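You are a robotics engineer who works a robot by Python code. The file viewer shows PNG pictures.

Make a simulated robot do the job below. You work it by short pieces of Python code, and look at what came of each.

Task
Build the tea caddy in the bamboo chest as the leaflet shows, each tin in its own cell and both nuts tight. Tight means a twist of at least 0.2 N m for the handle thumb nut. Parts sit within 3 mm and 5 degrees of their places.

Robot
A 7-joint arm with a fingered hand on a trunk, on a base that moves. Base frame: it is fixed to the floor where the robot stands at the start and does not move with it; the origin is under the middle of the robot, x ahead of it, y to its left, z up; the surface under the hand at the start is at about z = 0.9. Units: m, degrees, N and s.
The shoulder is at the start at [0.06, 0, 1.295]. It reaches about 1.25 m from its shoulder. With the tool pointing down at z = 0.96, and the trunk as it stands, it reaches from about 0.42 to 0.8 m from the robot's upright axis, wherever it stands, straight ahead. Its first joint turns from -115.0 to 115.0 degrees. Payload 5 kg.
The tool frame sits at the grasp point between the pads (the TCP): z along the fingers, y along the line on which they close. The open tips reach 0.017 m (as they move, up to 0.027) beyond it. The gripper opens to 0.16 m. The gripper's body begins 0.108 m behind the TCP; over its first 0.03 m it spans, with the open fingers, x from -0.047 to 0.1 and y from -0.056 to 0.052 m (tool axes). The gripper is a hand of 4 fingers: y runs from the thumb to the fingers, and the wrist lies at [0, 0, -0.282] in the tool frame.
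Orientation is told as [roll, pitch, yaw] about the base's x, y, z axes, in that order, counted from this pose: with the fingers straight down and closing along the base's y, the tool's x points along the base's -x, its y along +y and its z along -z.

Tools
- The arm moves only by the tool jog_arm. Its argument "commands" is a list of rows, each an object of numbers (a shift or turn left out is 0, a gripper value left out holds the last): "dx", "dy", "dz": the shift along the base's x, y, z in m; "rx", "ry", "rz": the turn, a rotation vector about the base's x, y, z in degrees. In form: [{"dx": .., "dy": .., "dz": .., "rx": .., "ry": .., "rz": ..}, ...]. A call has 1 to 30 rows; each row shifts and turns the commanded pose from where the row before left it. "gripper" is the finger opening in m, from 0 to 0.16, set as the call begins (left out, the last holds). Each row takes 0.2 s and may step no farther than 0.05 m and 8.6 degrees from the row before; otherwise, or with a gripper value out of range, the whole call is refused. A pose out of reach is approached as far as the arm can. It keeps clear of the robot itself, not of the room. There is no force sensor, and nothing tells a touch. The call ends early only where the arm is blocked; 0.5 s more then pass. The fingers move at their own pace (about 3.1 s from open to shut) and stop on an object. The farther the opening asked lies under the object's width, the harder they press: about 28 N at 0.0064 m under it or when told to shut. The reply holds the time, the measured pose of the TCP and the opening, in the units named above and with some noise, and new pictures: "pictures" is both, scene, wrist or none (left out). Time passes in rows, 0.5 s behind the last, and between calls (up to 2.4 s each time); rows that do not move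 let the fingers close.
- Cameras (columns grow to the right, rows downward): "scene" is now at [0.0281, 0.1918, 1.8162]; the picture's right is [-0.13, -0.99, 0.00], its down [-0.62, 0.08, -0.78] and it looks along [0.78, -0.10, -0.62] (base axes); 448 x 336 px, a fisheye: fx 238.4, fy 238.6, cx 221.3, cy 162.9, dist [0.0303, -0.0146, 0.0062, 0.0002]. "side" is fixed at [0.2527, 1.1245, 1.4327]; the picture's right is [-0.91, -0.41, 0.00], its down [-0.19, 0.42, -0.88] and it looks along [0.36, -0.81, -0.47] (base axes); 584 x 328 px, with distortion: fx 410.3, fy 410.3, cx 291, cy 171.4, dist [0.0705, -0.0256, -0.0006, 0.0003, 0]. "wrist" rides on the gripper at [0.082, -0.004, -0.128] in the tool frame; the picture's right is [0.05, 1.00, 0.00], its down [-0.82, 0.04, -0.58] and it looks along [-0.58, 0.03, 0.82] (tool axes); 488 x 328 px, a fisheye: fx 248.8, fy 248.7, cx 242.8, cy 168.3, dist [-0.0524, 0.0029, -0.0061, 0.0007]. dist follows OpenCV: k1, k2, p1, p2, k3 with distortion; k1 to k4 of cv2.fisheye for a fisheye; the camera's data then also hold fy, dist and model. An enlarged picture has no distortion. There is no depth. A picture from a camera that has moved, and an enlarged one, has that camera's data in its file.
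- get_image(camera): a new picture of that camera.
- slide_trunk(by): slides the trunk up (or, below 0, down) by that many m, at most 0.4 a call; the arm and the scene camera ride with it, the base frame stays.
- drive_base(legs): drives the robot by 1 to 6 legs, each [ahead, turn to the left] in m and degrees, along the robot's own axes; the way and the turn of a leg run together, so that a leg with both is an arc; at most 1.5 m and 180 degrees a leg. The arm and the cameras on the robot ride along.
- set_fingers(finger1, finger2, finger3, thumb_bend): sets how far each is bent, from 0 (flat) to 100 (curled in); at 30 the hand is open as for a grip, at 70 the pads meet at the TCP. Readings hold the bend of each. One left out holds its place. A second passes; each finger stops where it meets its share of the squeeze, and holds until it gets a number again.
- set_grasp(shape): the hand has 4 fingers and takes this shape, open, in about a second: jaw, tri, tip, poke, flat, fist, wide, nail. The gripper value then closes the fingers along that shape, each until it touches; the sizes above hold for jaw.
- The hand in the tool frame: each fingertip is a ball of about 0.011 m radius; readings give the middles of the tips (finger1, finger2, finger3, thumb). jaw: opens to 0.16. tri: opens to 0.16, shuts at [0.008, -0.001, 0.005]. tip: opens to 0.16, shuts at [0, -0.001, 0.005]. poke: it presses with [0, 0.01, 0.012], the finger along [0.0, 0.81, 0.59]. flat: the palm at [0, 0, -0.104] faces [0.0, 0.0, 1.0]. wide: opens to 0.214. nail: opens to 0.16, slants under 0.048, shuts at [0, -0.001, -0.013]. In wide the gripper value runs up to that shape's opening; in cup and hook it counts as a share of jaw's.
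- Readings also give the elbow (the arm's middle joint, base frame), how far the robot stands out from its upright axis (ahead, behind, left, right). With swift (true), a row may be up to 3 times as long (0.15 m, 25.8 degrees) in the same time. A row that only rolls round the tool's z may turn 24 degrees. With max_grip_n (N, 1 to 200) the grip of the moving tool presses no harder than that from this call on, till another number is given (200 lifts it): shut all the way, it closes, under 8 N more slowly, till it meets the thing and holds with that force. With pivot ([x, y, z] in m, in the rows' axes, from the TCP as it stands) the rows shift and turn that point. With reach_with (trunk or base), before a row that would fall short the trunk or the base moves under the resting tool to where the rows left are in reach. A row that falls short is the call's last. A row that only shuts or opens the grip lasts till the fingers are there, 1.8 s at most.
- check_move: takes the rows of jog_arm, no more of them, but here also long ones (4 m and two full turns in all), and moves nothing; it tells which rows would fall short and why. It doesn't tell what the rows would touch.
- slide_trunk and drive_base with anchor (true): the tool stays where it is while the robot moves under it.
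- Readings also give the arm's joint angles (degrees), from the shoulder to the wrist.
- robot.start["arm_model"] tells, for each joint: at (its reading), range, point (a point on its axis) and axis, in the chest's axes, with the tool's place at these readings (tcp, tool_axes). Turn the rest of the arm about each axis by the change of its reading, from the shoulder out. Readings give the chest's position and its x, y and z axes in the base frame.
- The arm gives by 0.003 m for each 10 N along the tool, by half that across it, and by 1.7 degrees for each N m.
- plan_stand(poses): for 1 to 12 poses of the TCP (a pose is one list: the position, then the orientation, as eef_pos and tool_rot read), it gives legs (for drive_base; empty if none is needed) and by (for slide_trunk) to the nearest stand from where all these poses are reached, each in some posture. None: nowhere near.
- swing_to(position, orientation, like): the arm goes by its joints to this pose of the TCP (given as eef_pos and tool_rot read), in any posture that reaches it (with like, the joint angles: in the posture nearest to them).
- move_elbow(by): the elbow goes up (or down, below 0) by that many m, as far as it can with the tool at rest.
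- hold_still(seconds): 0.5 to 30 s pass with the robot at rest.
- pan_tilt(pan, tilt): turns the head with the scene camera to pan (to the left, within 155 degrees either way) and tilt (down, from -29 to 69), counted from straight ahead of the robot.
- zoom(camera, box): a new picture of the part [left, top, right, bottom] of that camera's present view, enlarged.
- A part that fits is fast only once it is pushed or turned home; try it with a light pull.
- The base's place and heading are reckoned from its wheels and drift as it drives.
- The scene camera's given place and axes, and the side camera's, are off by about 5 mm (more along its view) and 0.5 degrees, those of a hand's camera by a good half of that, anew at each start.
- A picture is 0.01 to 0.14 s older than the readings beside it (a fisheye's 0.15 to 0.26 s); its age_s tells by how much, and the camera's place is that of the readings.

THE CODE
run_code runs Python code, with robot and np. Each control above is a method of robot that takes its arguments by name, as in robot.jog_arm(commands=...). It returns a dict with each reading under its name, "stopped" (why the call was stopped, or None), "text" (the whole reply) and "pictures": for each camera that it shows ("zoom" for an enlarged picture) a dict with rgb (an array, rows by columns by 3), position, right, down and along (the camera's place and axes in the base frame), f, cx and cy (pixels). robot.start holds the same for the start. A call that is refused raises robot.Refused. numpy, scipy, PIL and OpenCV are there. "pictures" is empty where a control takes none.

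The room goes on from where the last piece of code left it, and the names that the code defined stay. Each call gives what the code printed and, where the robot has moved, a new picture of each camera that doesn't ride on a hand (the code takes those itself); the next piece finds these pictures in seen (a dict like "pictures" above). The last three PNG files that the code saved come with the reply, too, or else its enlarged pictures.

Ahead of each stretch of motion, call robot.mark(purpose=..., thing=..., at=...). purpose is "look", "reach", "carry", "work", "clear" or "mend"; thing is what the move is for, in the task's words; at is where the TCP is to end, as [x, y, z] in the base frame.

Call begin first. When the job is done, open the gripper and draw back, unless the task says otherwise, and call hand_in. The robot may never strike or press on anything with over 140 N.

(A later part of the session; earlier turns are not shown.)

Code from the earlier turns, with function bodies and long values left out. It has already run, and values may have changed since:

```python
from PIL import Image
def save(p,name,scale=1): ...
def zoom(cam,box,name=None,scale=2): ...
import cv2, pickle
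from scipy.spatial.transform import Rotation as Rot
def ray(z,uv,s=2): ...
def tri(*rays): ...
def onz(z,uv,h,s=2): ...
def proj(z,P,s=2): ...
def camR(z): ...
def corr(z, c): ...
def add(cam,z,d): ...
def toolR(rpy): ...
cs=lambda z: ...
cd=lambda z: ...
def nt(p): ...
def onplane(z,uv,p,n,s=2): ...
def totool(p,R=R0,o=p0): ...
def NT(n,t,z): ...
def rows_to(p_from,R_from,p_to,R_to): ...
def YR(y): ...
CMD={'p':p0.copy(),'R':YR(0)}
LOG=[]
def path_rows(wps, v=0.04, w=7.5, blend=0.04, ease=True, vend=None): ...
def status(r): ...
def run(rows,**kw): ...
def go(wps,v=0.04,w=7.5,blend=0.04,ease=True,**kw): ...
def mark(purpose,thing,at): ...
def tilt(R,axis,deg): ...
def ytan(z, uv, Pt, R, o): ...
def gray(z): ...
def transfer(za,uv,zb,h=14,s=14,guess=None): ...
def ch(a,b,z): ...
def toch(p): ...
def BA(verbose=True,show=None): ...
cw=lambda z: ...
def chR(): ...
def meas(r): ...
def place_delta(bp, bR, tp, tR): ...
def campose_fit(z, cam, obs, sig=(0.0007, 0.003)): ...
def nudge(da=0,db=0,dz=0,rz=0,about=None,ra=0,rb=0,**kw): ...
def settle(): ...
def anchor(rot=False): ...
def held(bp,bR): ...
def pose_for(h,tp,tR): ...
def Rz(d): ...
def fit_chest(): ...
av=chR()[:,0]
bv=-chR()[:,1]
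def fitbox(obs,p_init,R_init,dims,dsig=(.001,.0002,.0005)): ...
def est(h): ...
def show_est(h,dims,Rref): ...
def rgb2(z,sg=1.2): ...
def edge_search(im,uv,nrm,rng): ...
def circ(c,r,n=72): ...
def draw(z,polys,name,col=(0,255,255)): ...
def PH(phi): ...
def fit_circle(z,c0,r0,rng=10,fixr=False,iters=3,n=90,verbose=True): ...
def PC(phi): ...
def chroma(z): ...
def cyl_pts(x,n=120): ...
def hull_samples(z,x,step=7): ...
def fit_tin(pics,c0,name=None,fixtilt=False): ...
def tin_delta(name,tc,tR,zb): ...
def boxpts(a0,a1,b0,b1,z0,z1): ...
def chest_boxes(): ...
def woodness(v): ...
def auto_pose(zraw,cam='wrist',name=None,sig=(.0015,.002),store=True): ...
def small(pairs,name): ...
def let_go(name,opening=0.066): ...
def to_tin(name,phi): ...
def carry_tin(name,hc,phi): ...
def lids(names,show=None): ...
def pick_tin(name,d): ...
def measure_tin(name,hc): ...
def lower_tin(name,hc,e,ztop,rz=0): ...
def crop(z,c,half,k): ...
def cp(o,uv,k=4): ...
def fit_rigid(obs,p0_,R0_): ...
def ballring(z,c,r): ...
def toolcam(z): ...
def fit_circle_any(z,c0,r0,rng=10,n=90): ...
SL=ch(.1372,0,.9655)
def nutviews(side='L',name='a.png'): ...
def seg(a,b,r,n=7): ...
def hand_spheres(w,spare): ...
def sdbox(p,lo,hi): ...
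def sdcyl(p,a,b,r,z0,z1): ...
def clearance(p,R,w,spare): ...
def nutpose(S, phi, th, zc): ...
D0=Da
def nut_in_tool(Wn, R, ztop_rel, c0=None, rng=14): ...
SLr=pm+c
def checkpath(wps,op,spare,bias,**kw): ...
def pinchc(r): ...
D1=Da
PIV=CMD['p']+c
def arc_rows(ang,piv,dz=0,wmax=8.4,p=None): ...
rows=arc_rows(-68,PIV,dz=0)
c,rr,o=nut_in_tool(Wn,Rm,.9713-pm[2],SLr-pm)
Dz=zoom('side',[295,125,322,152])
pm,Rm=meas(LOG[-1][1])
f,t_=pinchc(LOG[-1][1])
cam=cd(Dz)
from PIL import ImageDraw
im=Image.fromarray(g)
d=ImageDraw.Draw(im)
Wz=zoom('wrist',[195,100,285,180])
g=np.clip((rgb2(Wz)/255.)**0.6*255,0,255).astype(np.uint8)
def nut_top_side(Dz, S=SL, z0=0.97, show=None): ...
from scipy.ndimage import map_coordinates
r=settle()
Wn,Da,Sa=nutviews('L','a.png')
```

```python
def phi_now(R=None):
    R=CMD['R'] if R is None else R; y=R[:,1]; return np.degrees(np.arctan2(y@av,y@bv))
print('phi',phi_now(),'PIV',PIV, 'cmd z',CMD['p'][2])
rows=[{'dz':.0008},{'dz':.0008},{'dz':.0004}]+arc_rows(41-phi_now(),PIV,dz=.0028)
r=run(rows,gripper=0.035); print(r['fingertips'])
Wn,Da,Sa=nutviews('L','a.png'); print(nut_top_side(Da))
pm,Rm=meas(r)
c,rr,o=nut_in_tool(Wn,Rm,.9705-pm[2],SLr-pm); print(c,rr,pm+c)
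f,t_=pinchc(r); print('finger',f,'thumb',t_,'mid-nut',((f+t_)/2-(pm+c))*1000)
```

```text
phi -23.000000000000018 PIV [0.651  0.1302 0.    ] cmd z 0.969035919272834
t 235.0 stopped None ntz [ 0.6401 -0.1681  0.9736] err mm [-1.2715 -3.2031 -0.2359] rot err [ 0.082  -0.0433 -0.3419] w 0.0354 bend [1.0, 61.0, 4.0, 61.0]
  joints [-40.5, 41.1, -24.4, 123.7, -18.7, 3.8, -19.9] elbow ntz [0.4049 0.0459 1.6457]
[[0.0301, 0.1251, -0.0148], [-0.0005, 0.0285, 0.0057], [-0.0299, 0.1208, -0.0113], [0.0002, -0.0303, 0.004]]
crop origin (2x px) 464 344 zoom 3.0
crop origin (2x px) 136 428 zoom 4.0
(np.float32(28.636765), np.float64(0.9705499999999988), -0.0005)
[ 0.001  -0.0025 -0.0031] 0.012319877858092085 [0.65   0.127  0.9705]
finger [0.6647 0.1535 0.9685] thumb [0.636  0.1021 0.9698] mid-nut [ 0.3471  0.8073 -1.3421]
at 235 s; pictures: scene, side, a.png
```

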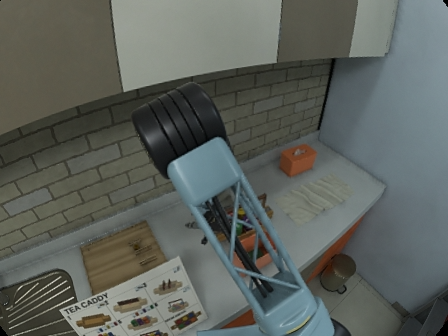

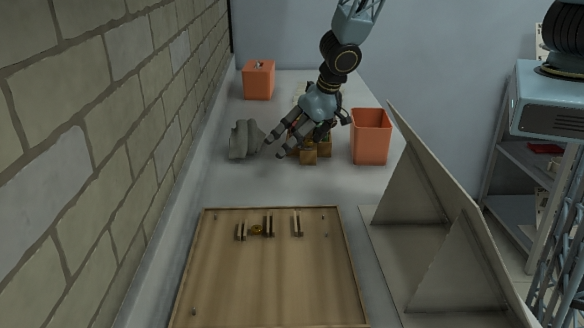

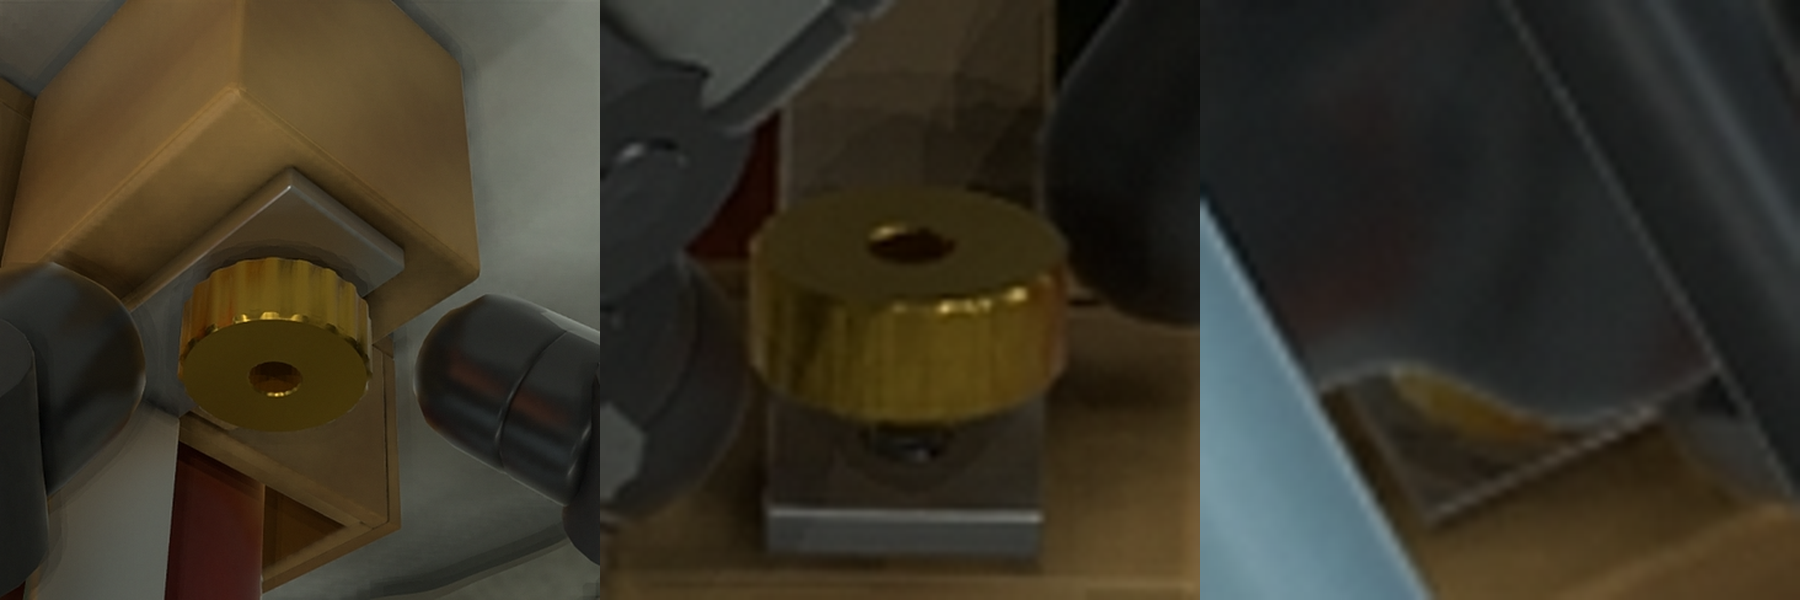

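```python
def stroke_rows(phi_to,piv,press,sink=0):
    rows=arc_rows(phi_to-phi_now(),piv,dz=-sink)
    for q,f_ in zip(rows,(.5,.3,.2)): q['dz']-=press*f_
    return rows
rows=[{'dz':-.0012},{},{},{}]+stroke_rows(-25,PIV,.0025,.0003)
r=run(rows,gripper=0.017,max_grip_n=14); print(r['fingertips'])
Wn,Da,Sa=nutviews('L','a.png'); print(nut_top_side(Da))
pm,Rm=meas(r); f,t_=pinchc(r); print('finger',f,'thumb',t_)
```

```text
t 238.0 stopped None ntz [ 0.642  -0.1686  0.9701] err mm [-2.0866 -2.002   0.2641] rot err [ 0.1742 -0.3839 -0.4302] w 0.0213 bend [26.0, 66.0, 26.0, 64.0]
  joints [-47.1, 51.0, -33.9, 106.5, 9.7, 38.1, 17.8] elbow ntz [0.4455 0.0966 1.5844]
[[0.0305, 0.0948, 0.0042], [-0.0002, 0.0176, 0.0058], [-0.0297, 0.0957, 0.0033], [0.0001, -0.0234, 0.0031]]
crop origin (2x px) 464 344 zoom 3.0
crop origin (2x px) 136 428 zoom 4.0
(np.float32(31.138077), np.float64(0.9703999999999988), -0.0005)
finger [0.6683 0.1263 0.9649] thumb [0.6275 0.1305 0.967 ]
at 238 s; pictures: scene, side, a.png
```

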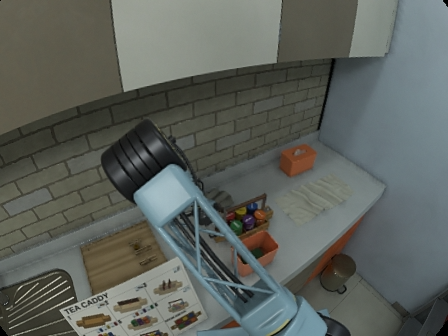

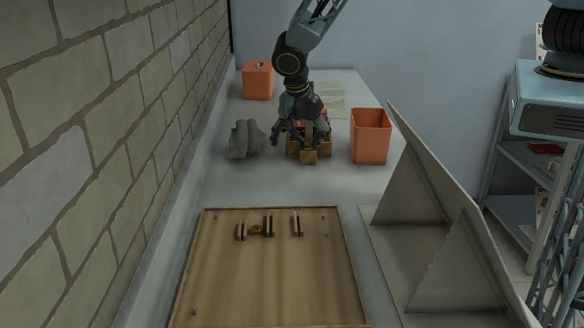

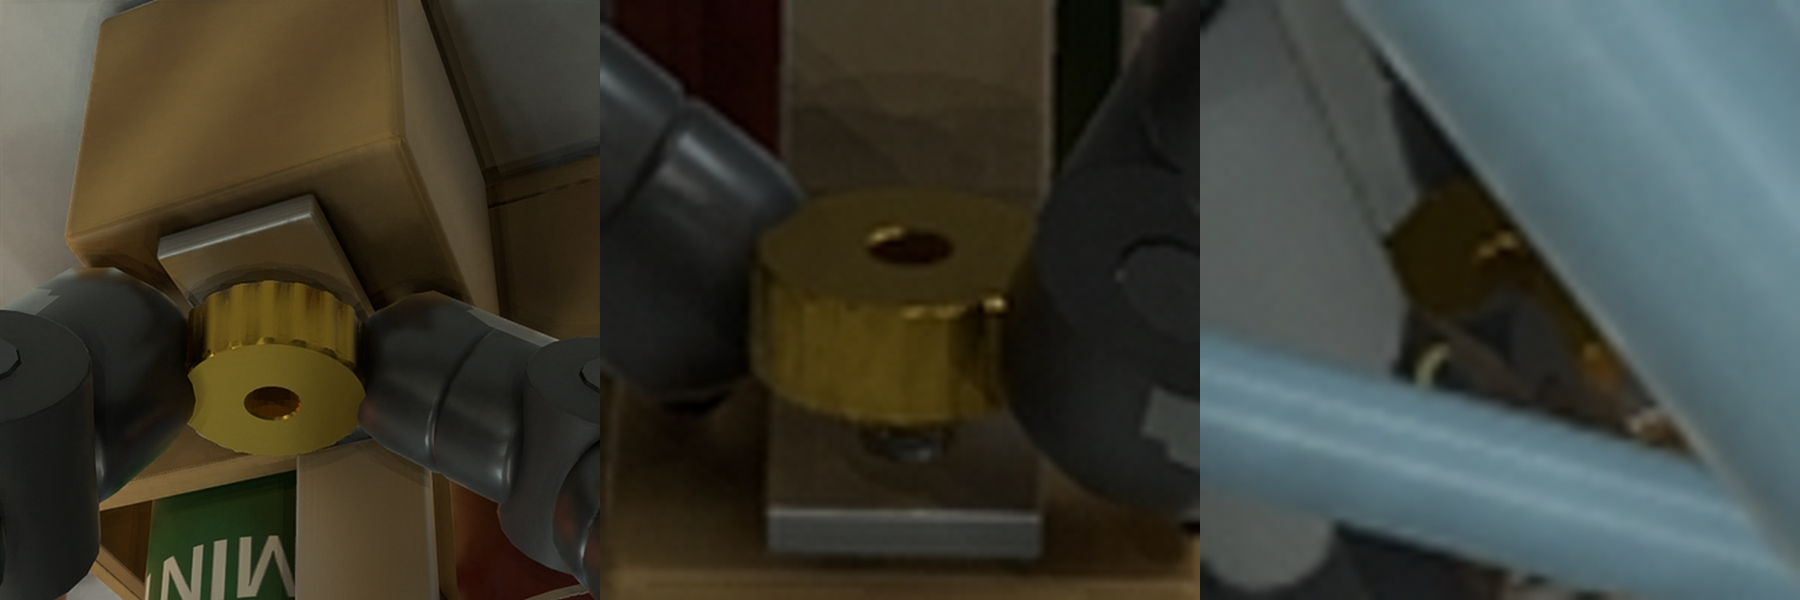

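```python
def avgzoom(cam,box,n=4):
    zs=[zoom(cam,box) for _ in range(n)]; z=dict(zs[0]); z['rgb']=np.mean([np.asarray(q['rgb'],float) for q in zs],0); return z
def bore_fit(Dz,S=SL,z0=.9704):
    # sub-pixel fit of the bore's rim (radius free) and of the knurl's lower front edge
    cam=cd(Dz); im=cv2.resize(np.asarray(Dz['rgb']).astype(np.float32),None,fx=2,fy=2,interpolation=cv2.INTER_CUBIC)
    g=cv2.GaussianBlur(im[...,1],(0,0),1.0); rr_=cv2.GaussianBlur(im[...,0]-im[...,2],(0,0),1.0)
    c0=proj(cam,np.r_[(S-.0005*bv)[:2],z0])[0]; k=np.linalg.norm(proj(cam,np.r_[(S-.0005*bv)[:2],z0+.001])[0]-c0)
    def edge(img,y0,sgn,xs,h=5):
        ys=np.arange(y0-h,y0+h,.1); pr=np.mean([map_coordinates(img,[ys,np.full_like(ys,x)],order=3) for x in xs],0)
        d=np.gradient(pr)*sgn; i=np.argmax(d); m=d>0.5*d[i]; m&=np.abs(ys-ys[i])<2.5; return (ys[m]*d[m]).sum()/d[m].sum()
    xs=c0[0]+np.arange(-3,4.)
    yb=edge(g,c0[1]+.0034*.39*k*1000/.92,1,xs,3.5)
    yl=edge(rr_,c0[1]+(.012*.39+.011*.92)*k*1000/.92,-1,c0[0]+np.arange(-10,11.))
    yt=edge(rr_,c0[1]-(.012*.39)*k*1000/.92,1,c0[0]+np.arange(-10,11.))
    return np.round(np.array([yb,yl,yt])/k,3)
Dav=avgzoom('side',[290,105,330,160],6)
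for nm,z in(('D0',D0),('D1',D1),('Da',Da),('avg',Dav)): print(nm,bore_fit(z),nut_top_side(z)[1])
small([Dav],'a.png')
```

```text
D0 [111.225 125.207 104.693] 0.9705499999999988
D1 [111.236 125.22  104.693] 0.9705999999999988
Da [111.376 125.313 104.717] 0.9703999999999988
avg [111.363 125.3   104.745] 0.9704499999999988
at 238 s; pictures: a.png
```

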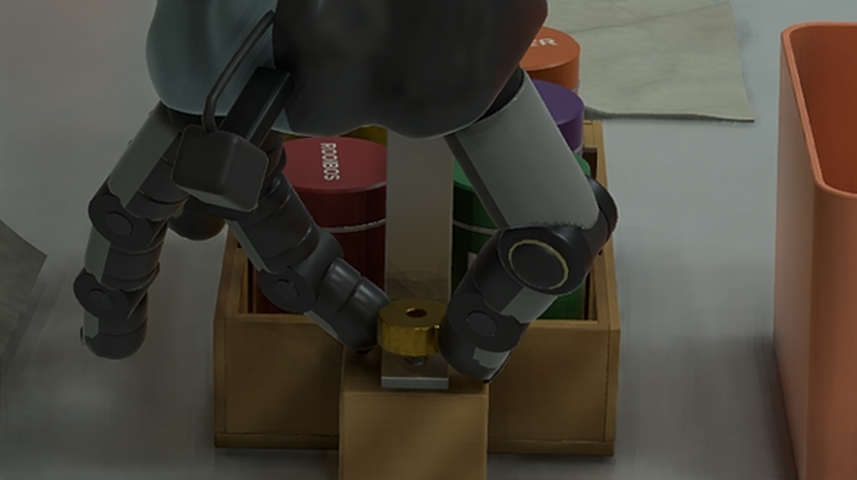

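```python
def quiet(f,*a,**k):
    import io,contextlib
    with contextlib.redirect_stdout(io.StringIO()) as s: o=f(*a,**k)
    if o.get('stopped'): print(s.getvalue())
    return o
def brief(r,tag=''):
    pm=np.array(r['eef_pos']); e=Rot.from_matrix(toolR(r['tool_rot'])@CMD['R'].T).as_rotvec(degrees=True)
    print(tag,'t',r['time'],'z %.4f'%pm[2],'err',np.round((pm-CMD['p'])*1000,1),'rot',np.round(e,2),'w',r['width'],'tips',r['fingertips'][1],r['fingertips'][3])
def back(phi,zg,piv,op=.035,lift=.002):
    rows=[{'dz':lift*.4},{'dz':lift*.4},{'dz':lift*.2}]; rows+=arc_rows(phi-phi_now(),piv,dz=zg-CMD['p'][2]-lift)
    r=quiet(run,rows,gripper=op); brief(r,'back'); return r
def fwd(phi,piv,press,N=14,g=.017,wait=4):
    r=quiet(run,[{}]*wait+stroke_rows(phi,piv,press),gripper=g,max_grip_n=N); brief(r,'fwd '); return r
def hL(z0,n=3):
    z=avgzoom('side',[290,105,330,160],n); b=bore_fit(z,z0=z0); print('   height',b,'drop mm',np.round(b-[111.23,125.21,104.69],2)); return z
r=back(41,.9726,PIV); z1=hL(.9704)
r=fwd(-25,PIV,.0028); z2=hL(.9703)
Wn,Da,Sa=nutviews('L','a.png')
```

```text
back t 241.7 z 0.9730 err [-2.7 -1.6  0.4] rot [ 0.29 -0.04  0.03] w 0.0364 tips [-0.0004, 0.0275, 0.0063] [-0.0003, -0.0302, 0.0044]
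   height [111.378 125.27  104.767] drop mm [0.15 0.06 0.08]
fwd  t 245.5 z 0.9708 err [-2.  -1.1  1. ] rot [ 0.09 -0.19 -0.2 ] w 0.0228 tips [-0.0002, 0.0189, 0.0052] [-0.0001, -0.0226, 0.0028]
   height [111.604 125.459 104.941] drop mm [0.37 0.25 0.25]
crop origin (2x px) 464 344 zoom 3.0
crop origin (2x px) 136 430 zoom 4.0
at 245 s; pictures: scene, side, a.png
```

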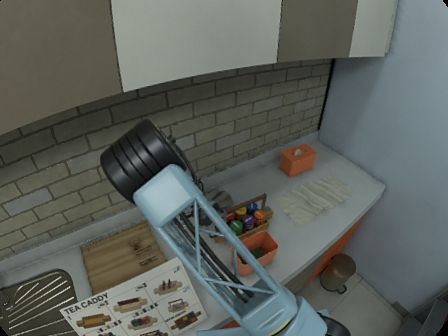

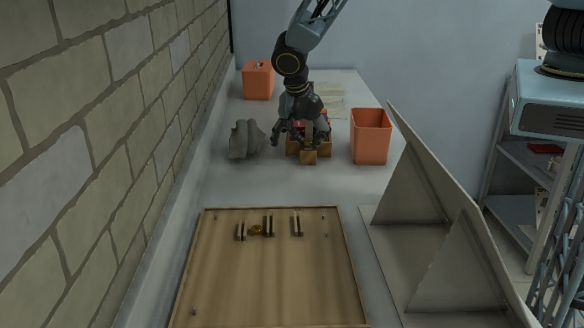

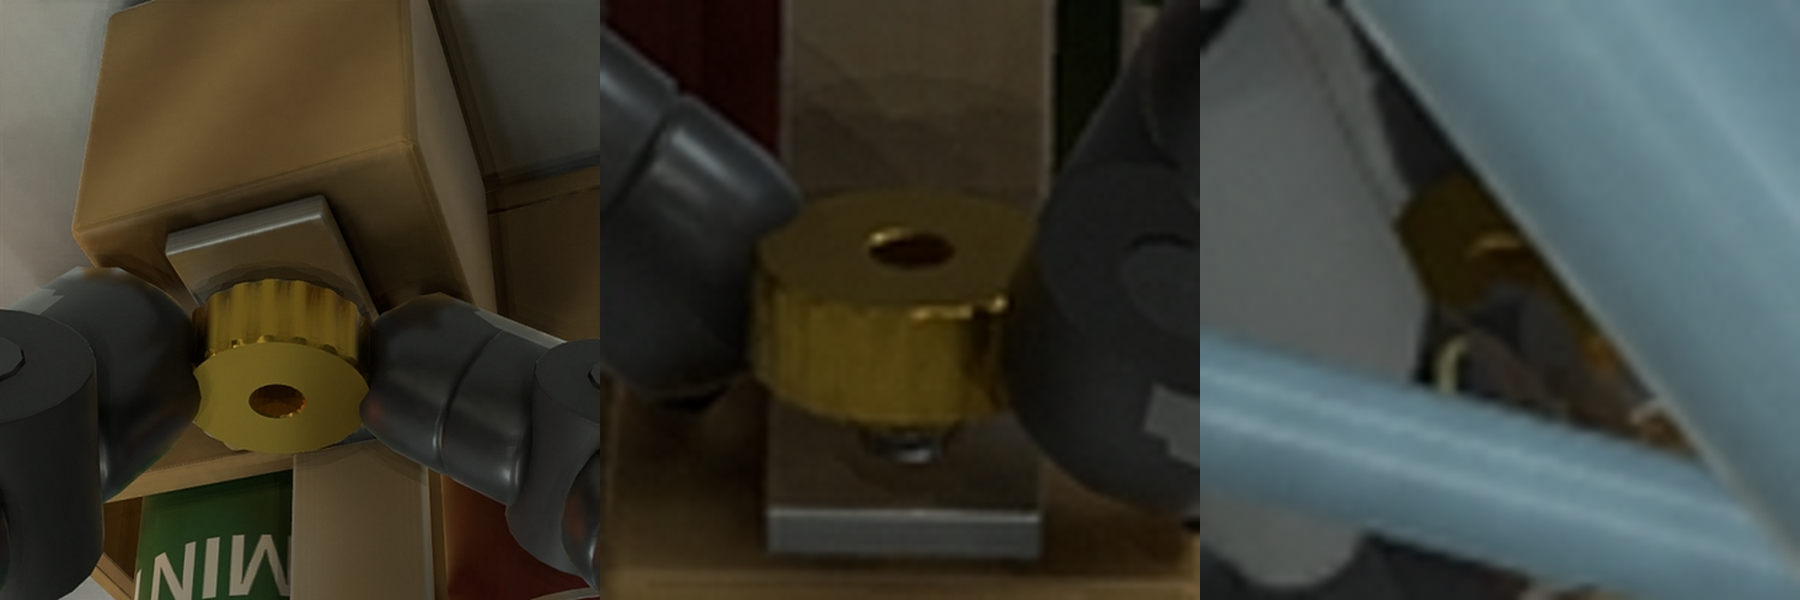

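```python
r=back(6,.9728,PIV,op=.031,lift=.0016)
Wn,Da,Sa=nutviews('L','a.png'); z1=hL(.9703)
pm,Rm=meas(r)
c,rr,o=nut_in_tool(Wn,Rm,.9703-pm[2],SLr-pm); print(c,rr,pm+c)
f,t_=pinchc(r); print('finger',f,'thumb',t_,'mid-nut',((f+t_)/2-(pm+c))*1000, 'D',np.linalg.norm(f-t_))
Wz=zoom('wrist',[175,95,305,195],'b.png')
```

```text
back t 248.4 z 0.9720 err [-1.8 -3.3 -0.8] rot [-0.14 -0.17 -0.14] w 0.0317 tips [0.0002, 0.0253, 0.0073] [-0.0002, -0.028, 0.004]
crop origin (2x px) 464 344 zoom 3.0
crop origin (2x px) 138 430 zoom 4.0
   height [111.604 125.432 104.857] drop mm [0.37 0.22 0.17]
[ 0.0002 -0.0039 -0.0017] 0.012715635409456662 [0.6502 0.1255 0.9703]
finger [0.6737 0.1387 0.9652] thumb [0.6259 0.1151 0.9683] mid-nut [-0.4204  1.3411 -3.5333] D 0.05340355793390549
at 248 s; pictures: scene, side, a.png, b.png
```

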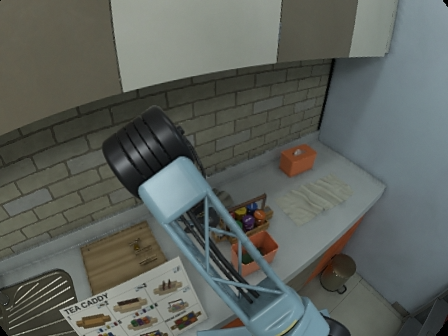

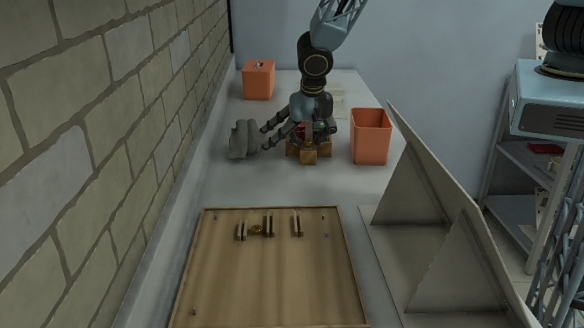

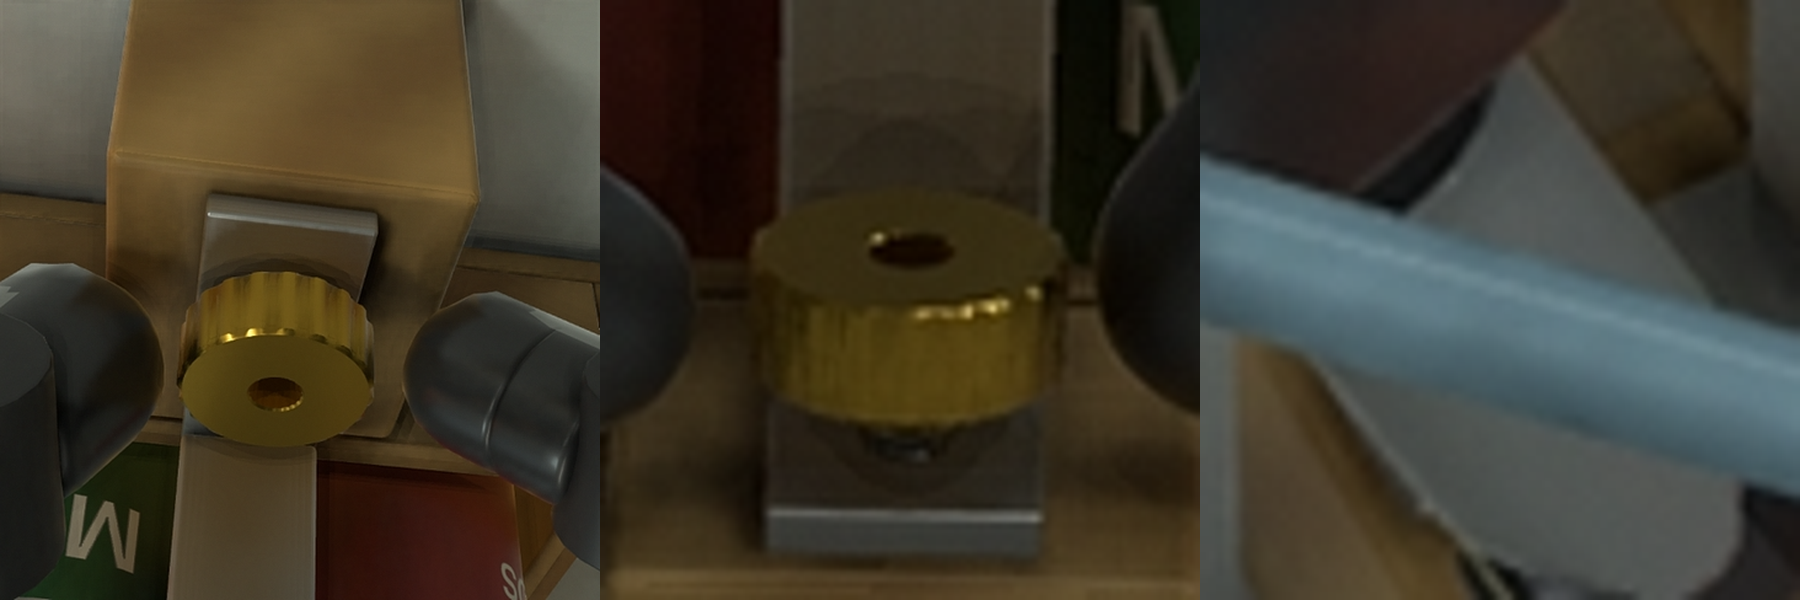

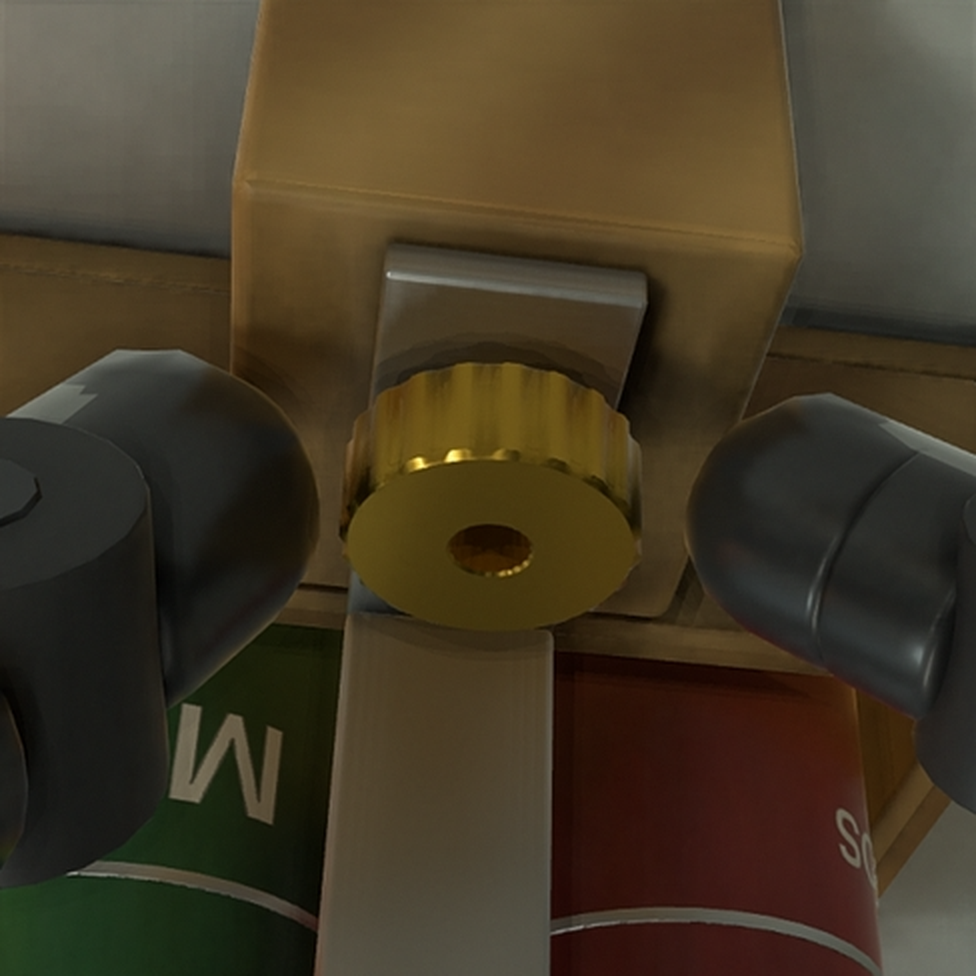

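```python
from scipy.ndimage import gaussian_filter1d
def roll_loop(Fo,To,dl=.0016,thF=(58,-50),thT=(-45,58),rF=.0232,rT=.0250,ramp=14):
    # Fo, To: (a,b) of the finger's and thumb's ball centres from the nut's axis with the hand at offset 0. Clockwise from above.
    def arc(t0,t1,r0,sb,O):
        t=np.linspace(t0,t1,120); e=np.minimum(np.abs(t-t0),np.abs(t-t1))/ramp; e=np.clip(e,0,1); e=e*(2-e)
        rho=r0+.0012-(.0012+dl)*e
        return np.c_[rho*np.sin(np.radians(t)),sb*rho*np.cos(np.radians(t))]-O
    A=arc(*thF,rF,1,np.array(Fo)); B=arc(*thT,rT,-1,np.array(To))
    X=np.vstack([A,B,A[:1]]); s=np.r_[0,np.cumsum(np.linalg.norm(np.diff(X,axis=0),axis=1))]
    u=np.linspace(0,s[-1],600,endpoint=False); X=np.c_[np.interp(u,s,X[:,0]),np.interp(u,s,X[:,1])]
    X=gaussian_filter1d(X,.0012/(s[-1]/600),axis=0,mode='wrap')
    i0=np.argmin(np.linalg.norm(X[:250]-A[np.argmin(np.abs(np.linspace(*thF,120)))],axis=1))
    return np.roll(X,-i0,0)
def loop_pts(X,n,loops):
    s=np.r_[0,np.cumsum(np.linalg.norm(np.diff(np.vstack([X,X[:1]]),axis=0),axis=1))]; XX=np.vstack([X,X[:1]])
    u=(np.arange(0,int(round(n*loops))+1)/n%1)*s[-1]
    return np.c_[np.interp(u,s,XX[:,0]),np.interp(u,s,XX[:,1])],s[-1]
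ph=np.radians(6); yv=np.array([np.sin(ph),np.cos(ph)])
Fo=yv*(.0232+.00405); To=-yv*(.0250+.00215)
X=roll_loop(Fo,To); Q,L=loop_pts(X,21,1); print('length',L)
print(np.round(Q*1000,1).tolist())
pm,Rm=meas(LOG[-1][1]); out=[]
for q in Q:
    m=clearance(pm+q[0]*av+q[1]*bv+[0,0,.001],Rm,.0317,0); out.append('%.0f%s'%(m[0]*1000,m[1][:2]))
print(' '.join(out))
print('finger gap',np.round((np.linalg.norm(Q+Fo,axis=1)-.0232)*1000,1)); print('thumb gap',np.round((np.linalg.norm(Q+To,axis=1)-.025)*1000,1))
```

```text
length 0.13186106032886297
[[-2.8, -5.5], [-9.0, -6.4], [-14.7, -9.1], [-20.5, -11.1], [-19.7, -5.3], [-18.0, 0.7], [-16.2, 6.7], [-10.7, 7.6], [-5.0, 5.0], [1.1, 3.7], [7.4, 4.1], [13.3, 6.1], [18.5, 9.6], [23.9, 12.6], [23.4, 7.0], [21.8, 0.9], [20.2, -5.1], [18.6, -11.2], [14.1, -12.8], [9.1, -9.1], [3.4, -6.5], [-2.8, -5.5]]
24up 17up 11up 5up 7di 9di 6up 10up 17up 22ra 22ra 21ra 20ra 20ra 23ra 26ra 29ra 34ra 35ra 31ra 29ra 24up
finger gap [-1.6 -1.6 -1.6  0.6  4.4  8.5 13.1 12.4  9.   7.9  9.6 13.7 19.3 24.7 19.9 14.2  8.7  3.5 -1.  -1.6 -1.6 -1.6]
thumb gap [ 8.  10.5 15.1 19.7 14.4  8.5  2.8 -1.3 -1.6 -1.6 -1.6 -1.6 -1.6  0.5  3.7  7.2 11.5 16.3 16.4 11.6  8.5  8. ]
at 248 s; pictures: none, as the robot has not moved
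```

```python
H0=CMD['p'].copy()+[0,0,.001]
def pts_rows(Q,H,dzs=None):
    p=CMD['p'].copy(); rows=[]
    for i,q in enumerate(Q):
        t=H+q[0]*av+q[1]*bv+[0,0,0 if dzs is None else dzs[i]]; d=t-p; p=t
        rows.append(dict(dx=float(d[0]),dy=float(d[1]),dz=float(d[2])))
    return rows
def chest_shift(za,zb):
    # shift of the ear's front face between two side pictures, mm (right, down)
    cam=cd(za); c_=proj(cam,ch(.16,0,.925))[0]/2; k=np.linalg.norm(proj(cam,ch(.16,.001,.925))[0]/2-c_)
    f=lambda z:cv2.Sobel(cv2.GaussianBlur(np.asarray(z['rgb'],np.float32)[...,2]-np.asarray(z['rgb'],np.float32)[...,0],(0,0),1),cv2.CV_32F,1,0)
    ys=slice(int(c_[1]-10),int(c_[1]+10)); o=[]
    for sgn in(-1,1):
        xs=np.arange(int(c_[0]+sgn*22*k-12),int(c_[0]+sgn*22*k+12)); e=[]
        for z in(za,zb):
            pr=np.clip(f(z)[ys][:,xs].mean(0)*sgn,0,None)**2; e.append((pr*xs).sum()/pr.sum())
        o.append((e[1]-e[0])/k)
    return np.round(o,2)
Zref=z1
mark('work','left thumb nut',list(np.round(pm,4)))
r=quiet(run,pts_rows(Q,H0)); brief(r)
z2=hL(.9694); print(nut_top_side(z2),'ear shift',chest_shift(Zref,z2))
Wn,Da,Sa=nutviews('L','a.png')
```

```text
t 253.1 z 0.9727 err [-1.7 -3.4 -1.1] rot [-0.09 -0.05 -0.28] w 0.031 tips [-0.0001, 0.0256, 0.0062] [0.0003, -0.0288, 0.0055]
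   height [111.912 126.216 105.126] drop mm [0.68 1.01 0.44]
(np.float32(32.086872), np.float64(0.9702499999999988), -0.0005) ear shift [-0. -0.]
crop origin (2x px) 464 344 zoom 3.0
crop origin (2x px) 136 430 zoom 4.0
at 253 s; pictures: scene, side, a.png
```

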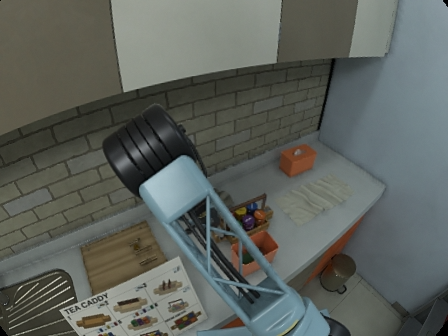

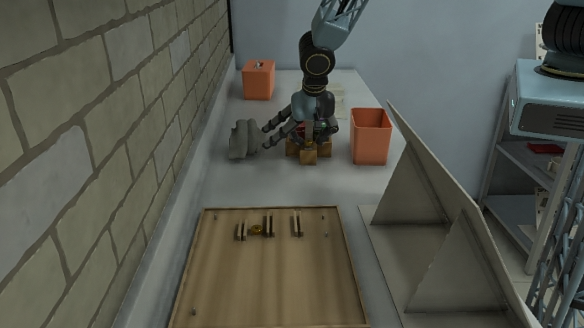

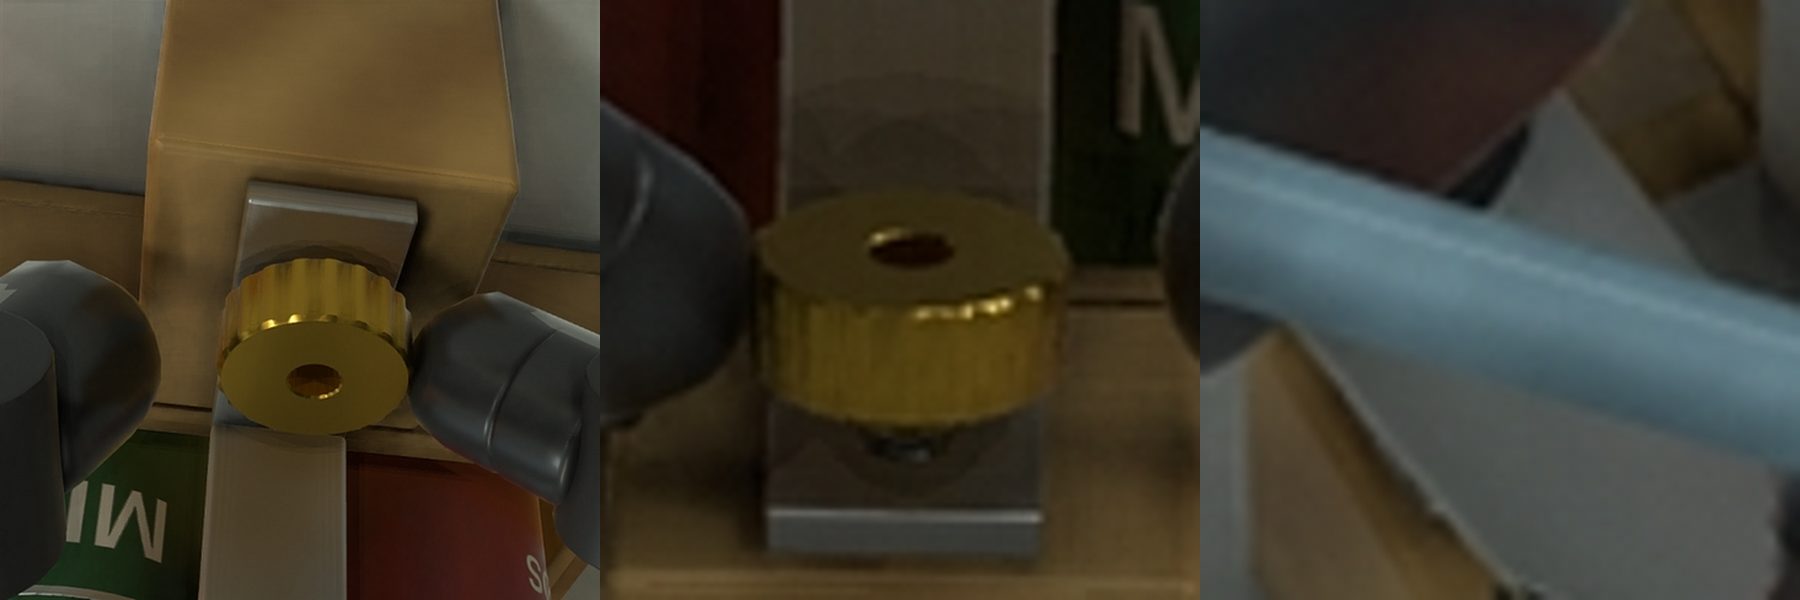

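```python
print(bore_fit(z1,z0=.9703),bore_fit(z2,z0=.9703))
Wz=zoom('wrist',[215,115,295,170],'b.png')
a=crop(z1,proj(cd(z1),SL)[0],70,10); b=crop(z2,proj(cd(z2),SL)[0],70,10)
Image.fromarray(np.clip((np.hstack([a,b])/255.)**.7*300,0,255).astype(np.uint8)).save('a.png')
r=LOG[-1][1]; pm,Rm=meas(r); f,t_=pinchc(r); print(toch(f)-toch(np.array([.6498,.1269,0])),toch(t_)-toch(np.array([.6498,.1269,0])))
```

```text
[111.604 125.432 104.857] [111.592 125.445 104.811]
crop origin (2x px) 494 374 zoom 5.0
crop origin (2x px) 494 374 zoom 5.0
[-0.0005  0.0214  0.967 ] [-0.0053 -0.0328  0.9675]
at 253 s; pictures: b.png, a.png
```

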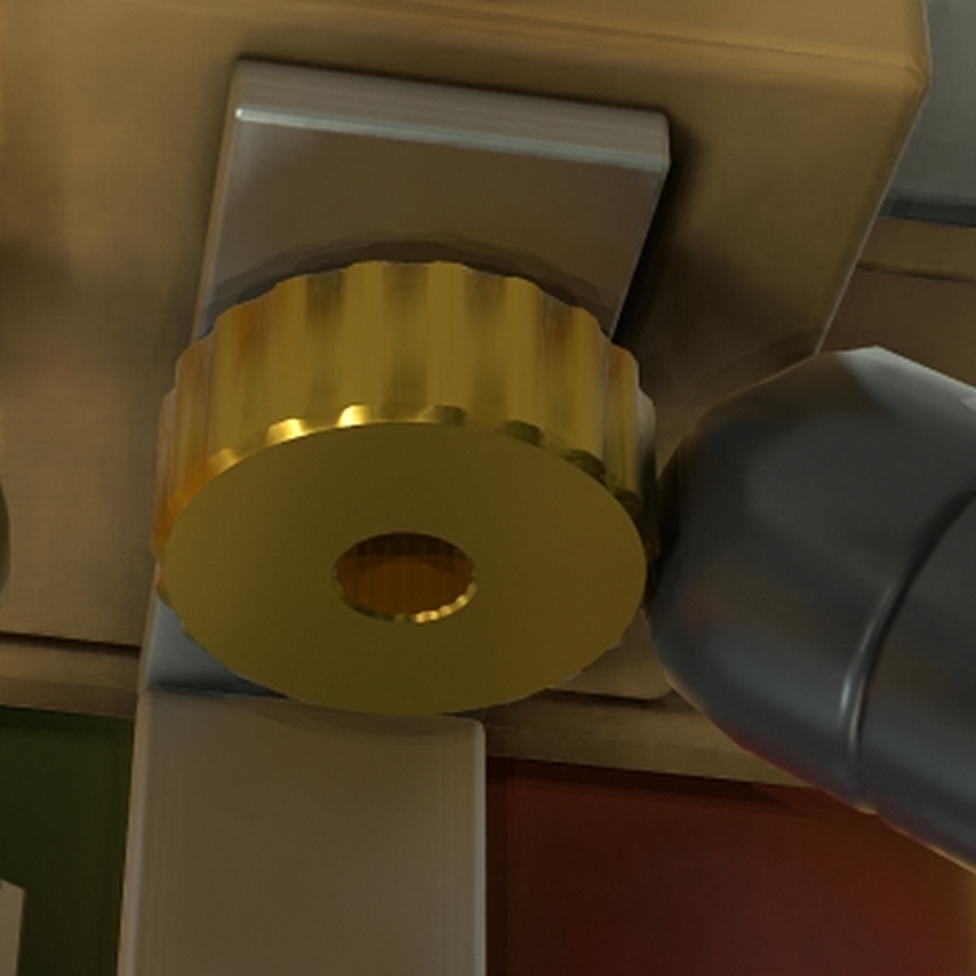

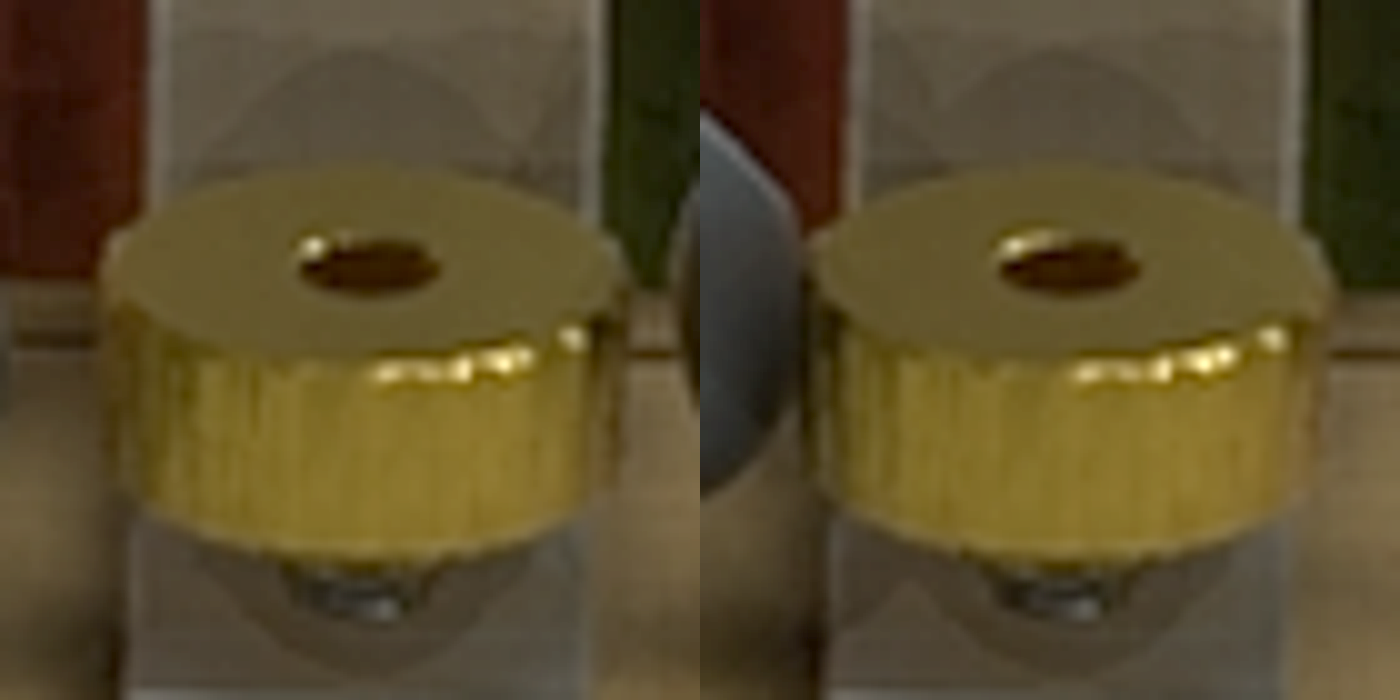

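```python
def hL(n=3,show=True):
    z=avgzoom('side',[290,105,330,160],n); z0=nut_top_side(z)[1]; b=bore_fit(z,z0=z0)
    print('   top %.5f'%z0,'drop mm',np.round(b-[111.23,125.21,104.69],2),'ear shift',chest_shift(Zref,z)); return z
X=roll_loop(Fo,To,dl=.0037,ramp=17); Q,L=loop_pts(X,21,1); print(L)
r=quiet(run,pts_rows(Q[1:],H0)); brief(r)
z3=hL()
Wn,Da,Sa=nutviews('L','a.png')
```

```text
0.13020171126416163
 t 257.8 z 0.9730 err [-1.8 -0.8 -0.8] rot [ 0.09  0.05 -0.28] w 0.0316 tips [-0.0001, 0.0276, 0.0063] [0.0001, -0.0284, 0.0036]
   top 0.97005 drop mm [0.53 0.42 0.46] ear shift [-0.01 -0.02]
crop origin (2x px) 464 344 zoom 3.0
crop origin (2x px) 136 430 zoom 4.0
at 258 s; pictures: scene, side, a.png
```

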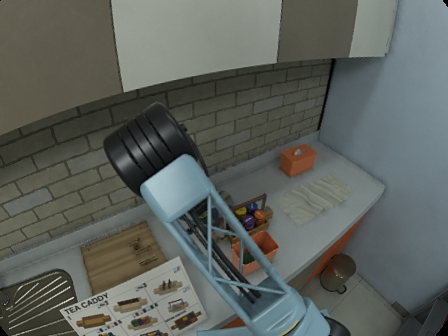

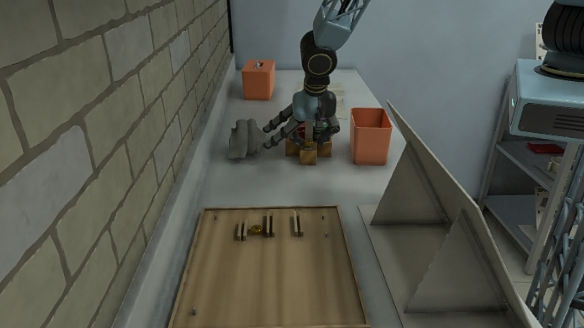

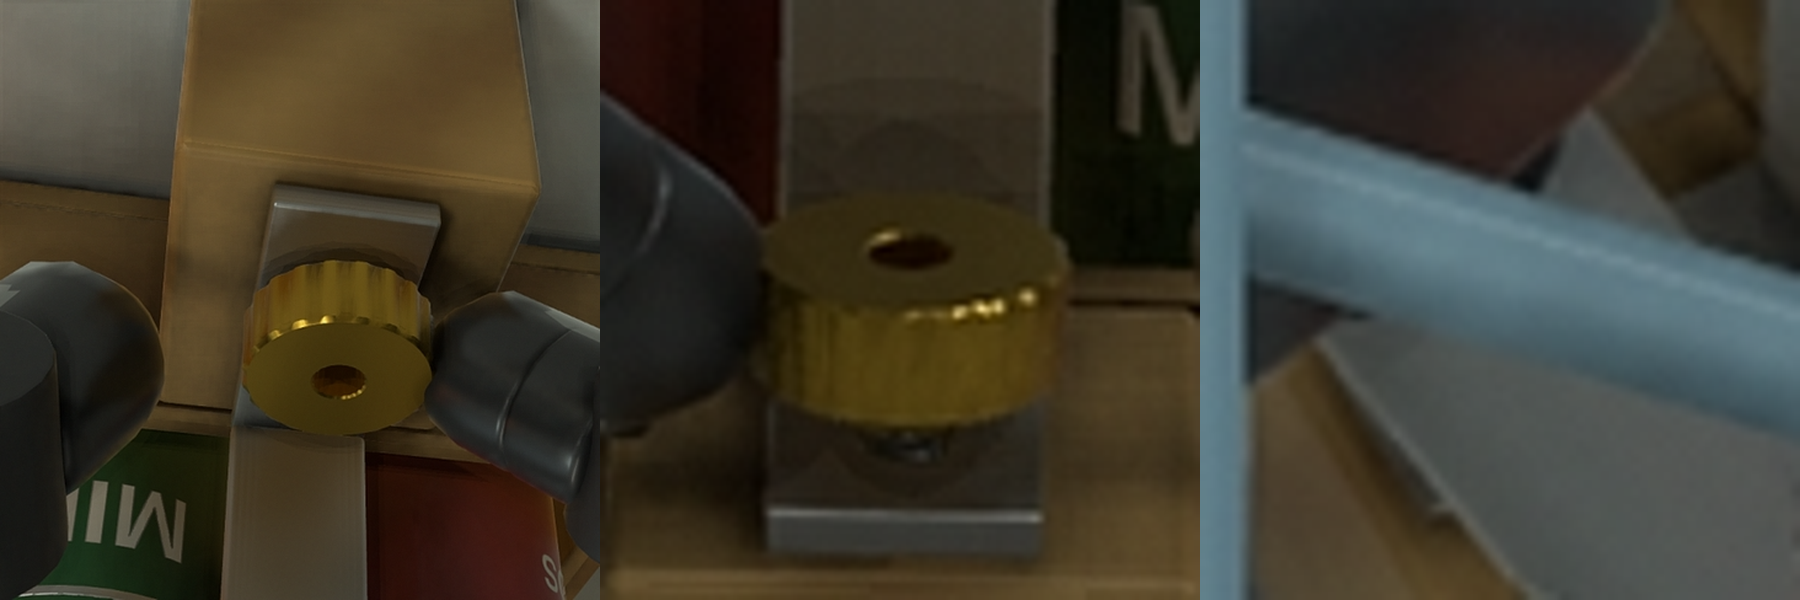

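```python
X=roll_loop(Fo,To,dl=.0066,ramp=18,thF=(62,-52),thT=(-46,62)); Q,L=loop_pts(X,20,1); print(L)
pm0=pm=np.array(LOG[-1][1]['eef_pos'])-(CMD['p']-H0); out=[]
for q in Q:
    m=clearance(pm0+q[0]*av+q[1]*bv,Rm,.0317,0); out.append('%.0f%s'%(m[0]*1000,m[1][:2]))
print(' '.join(out))
r=quiet(run,pts_rows(Q[1:],H0)); brief(r)
z3=hL()
Wn,Da,Sa=nutviews('L','a.png')
```

```text
0.13711384273293226
25up 18up 11up 7up 10di 9up 7up 13up 19ra 19ra 18ra 18ra 20ra 22ra 25ra 29ra 33ra 36ra 36ra 31up 25up
 t 262.3 z 0.9723 err [-1.5 -1.8 -1.5] rot [ 0.09 -0.16 -0.1 ] w 0.0334 tips [0.0004, 0.0297, 0.0075] [0.0001, -0.0284, 0.0036]
   top 0.96950 drop mm [1.03 1.03 0.96] ear shift [-0.41 -0.42]
crop origin (2x px) 464 344 zoom 3.0
crop origin (2x px) 138 430 zoom 4.0
at 262 s; pictures: scene, side, a.png
```

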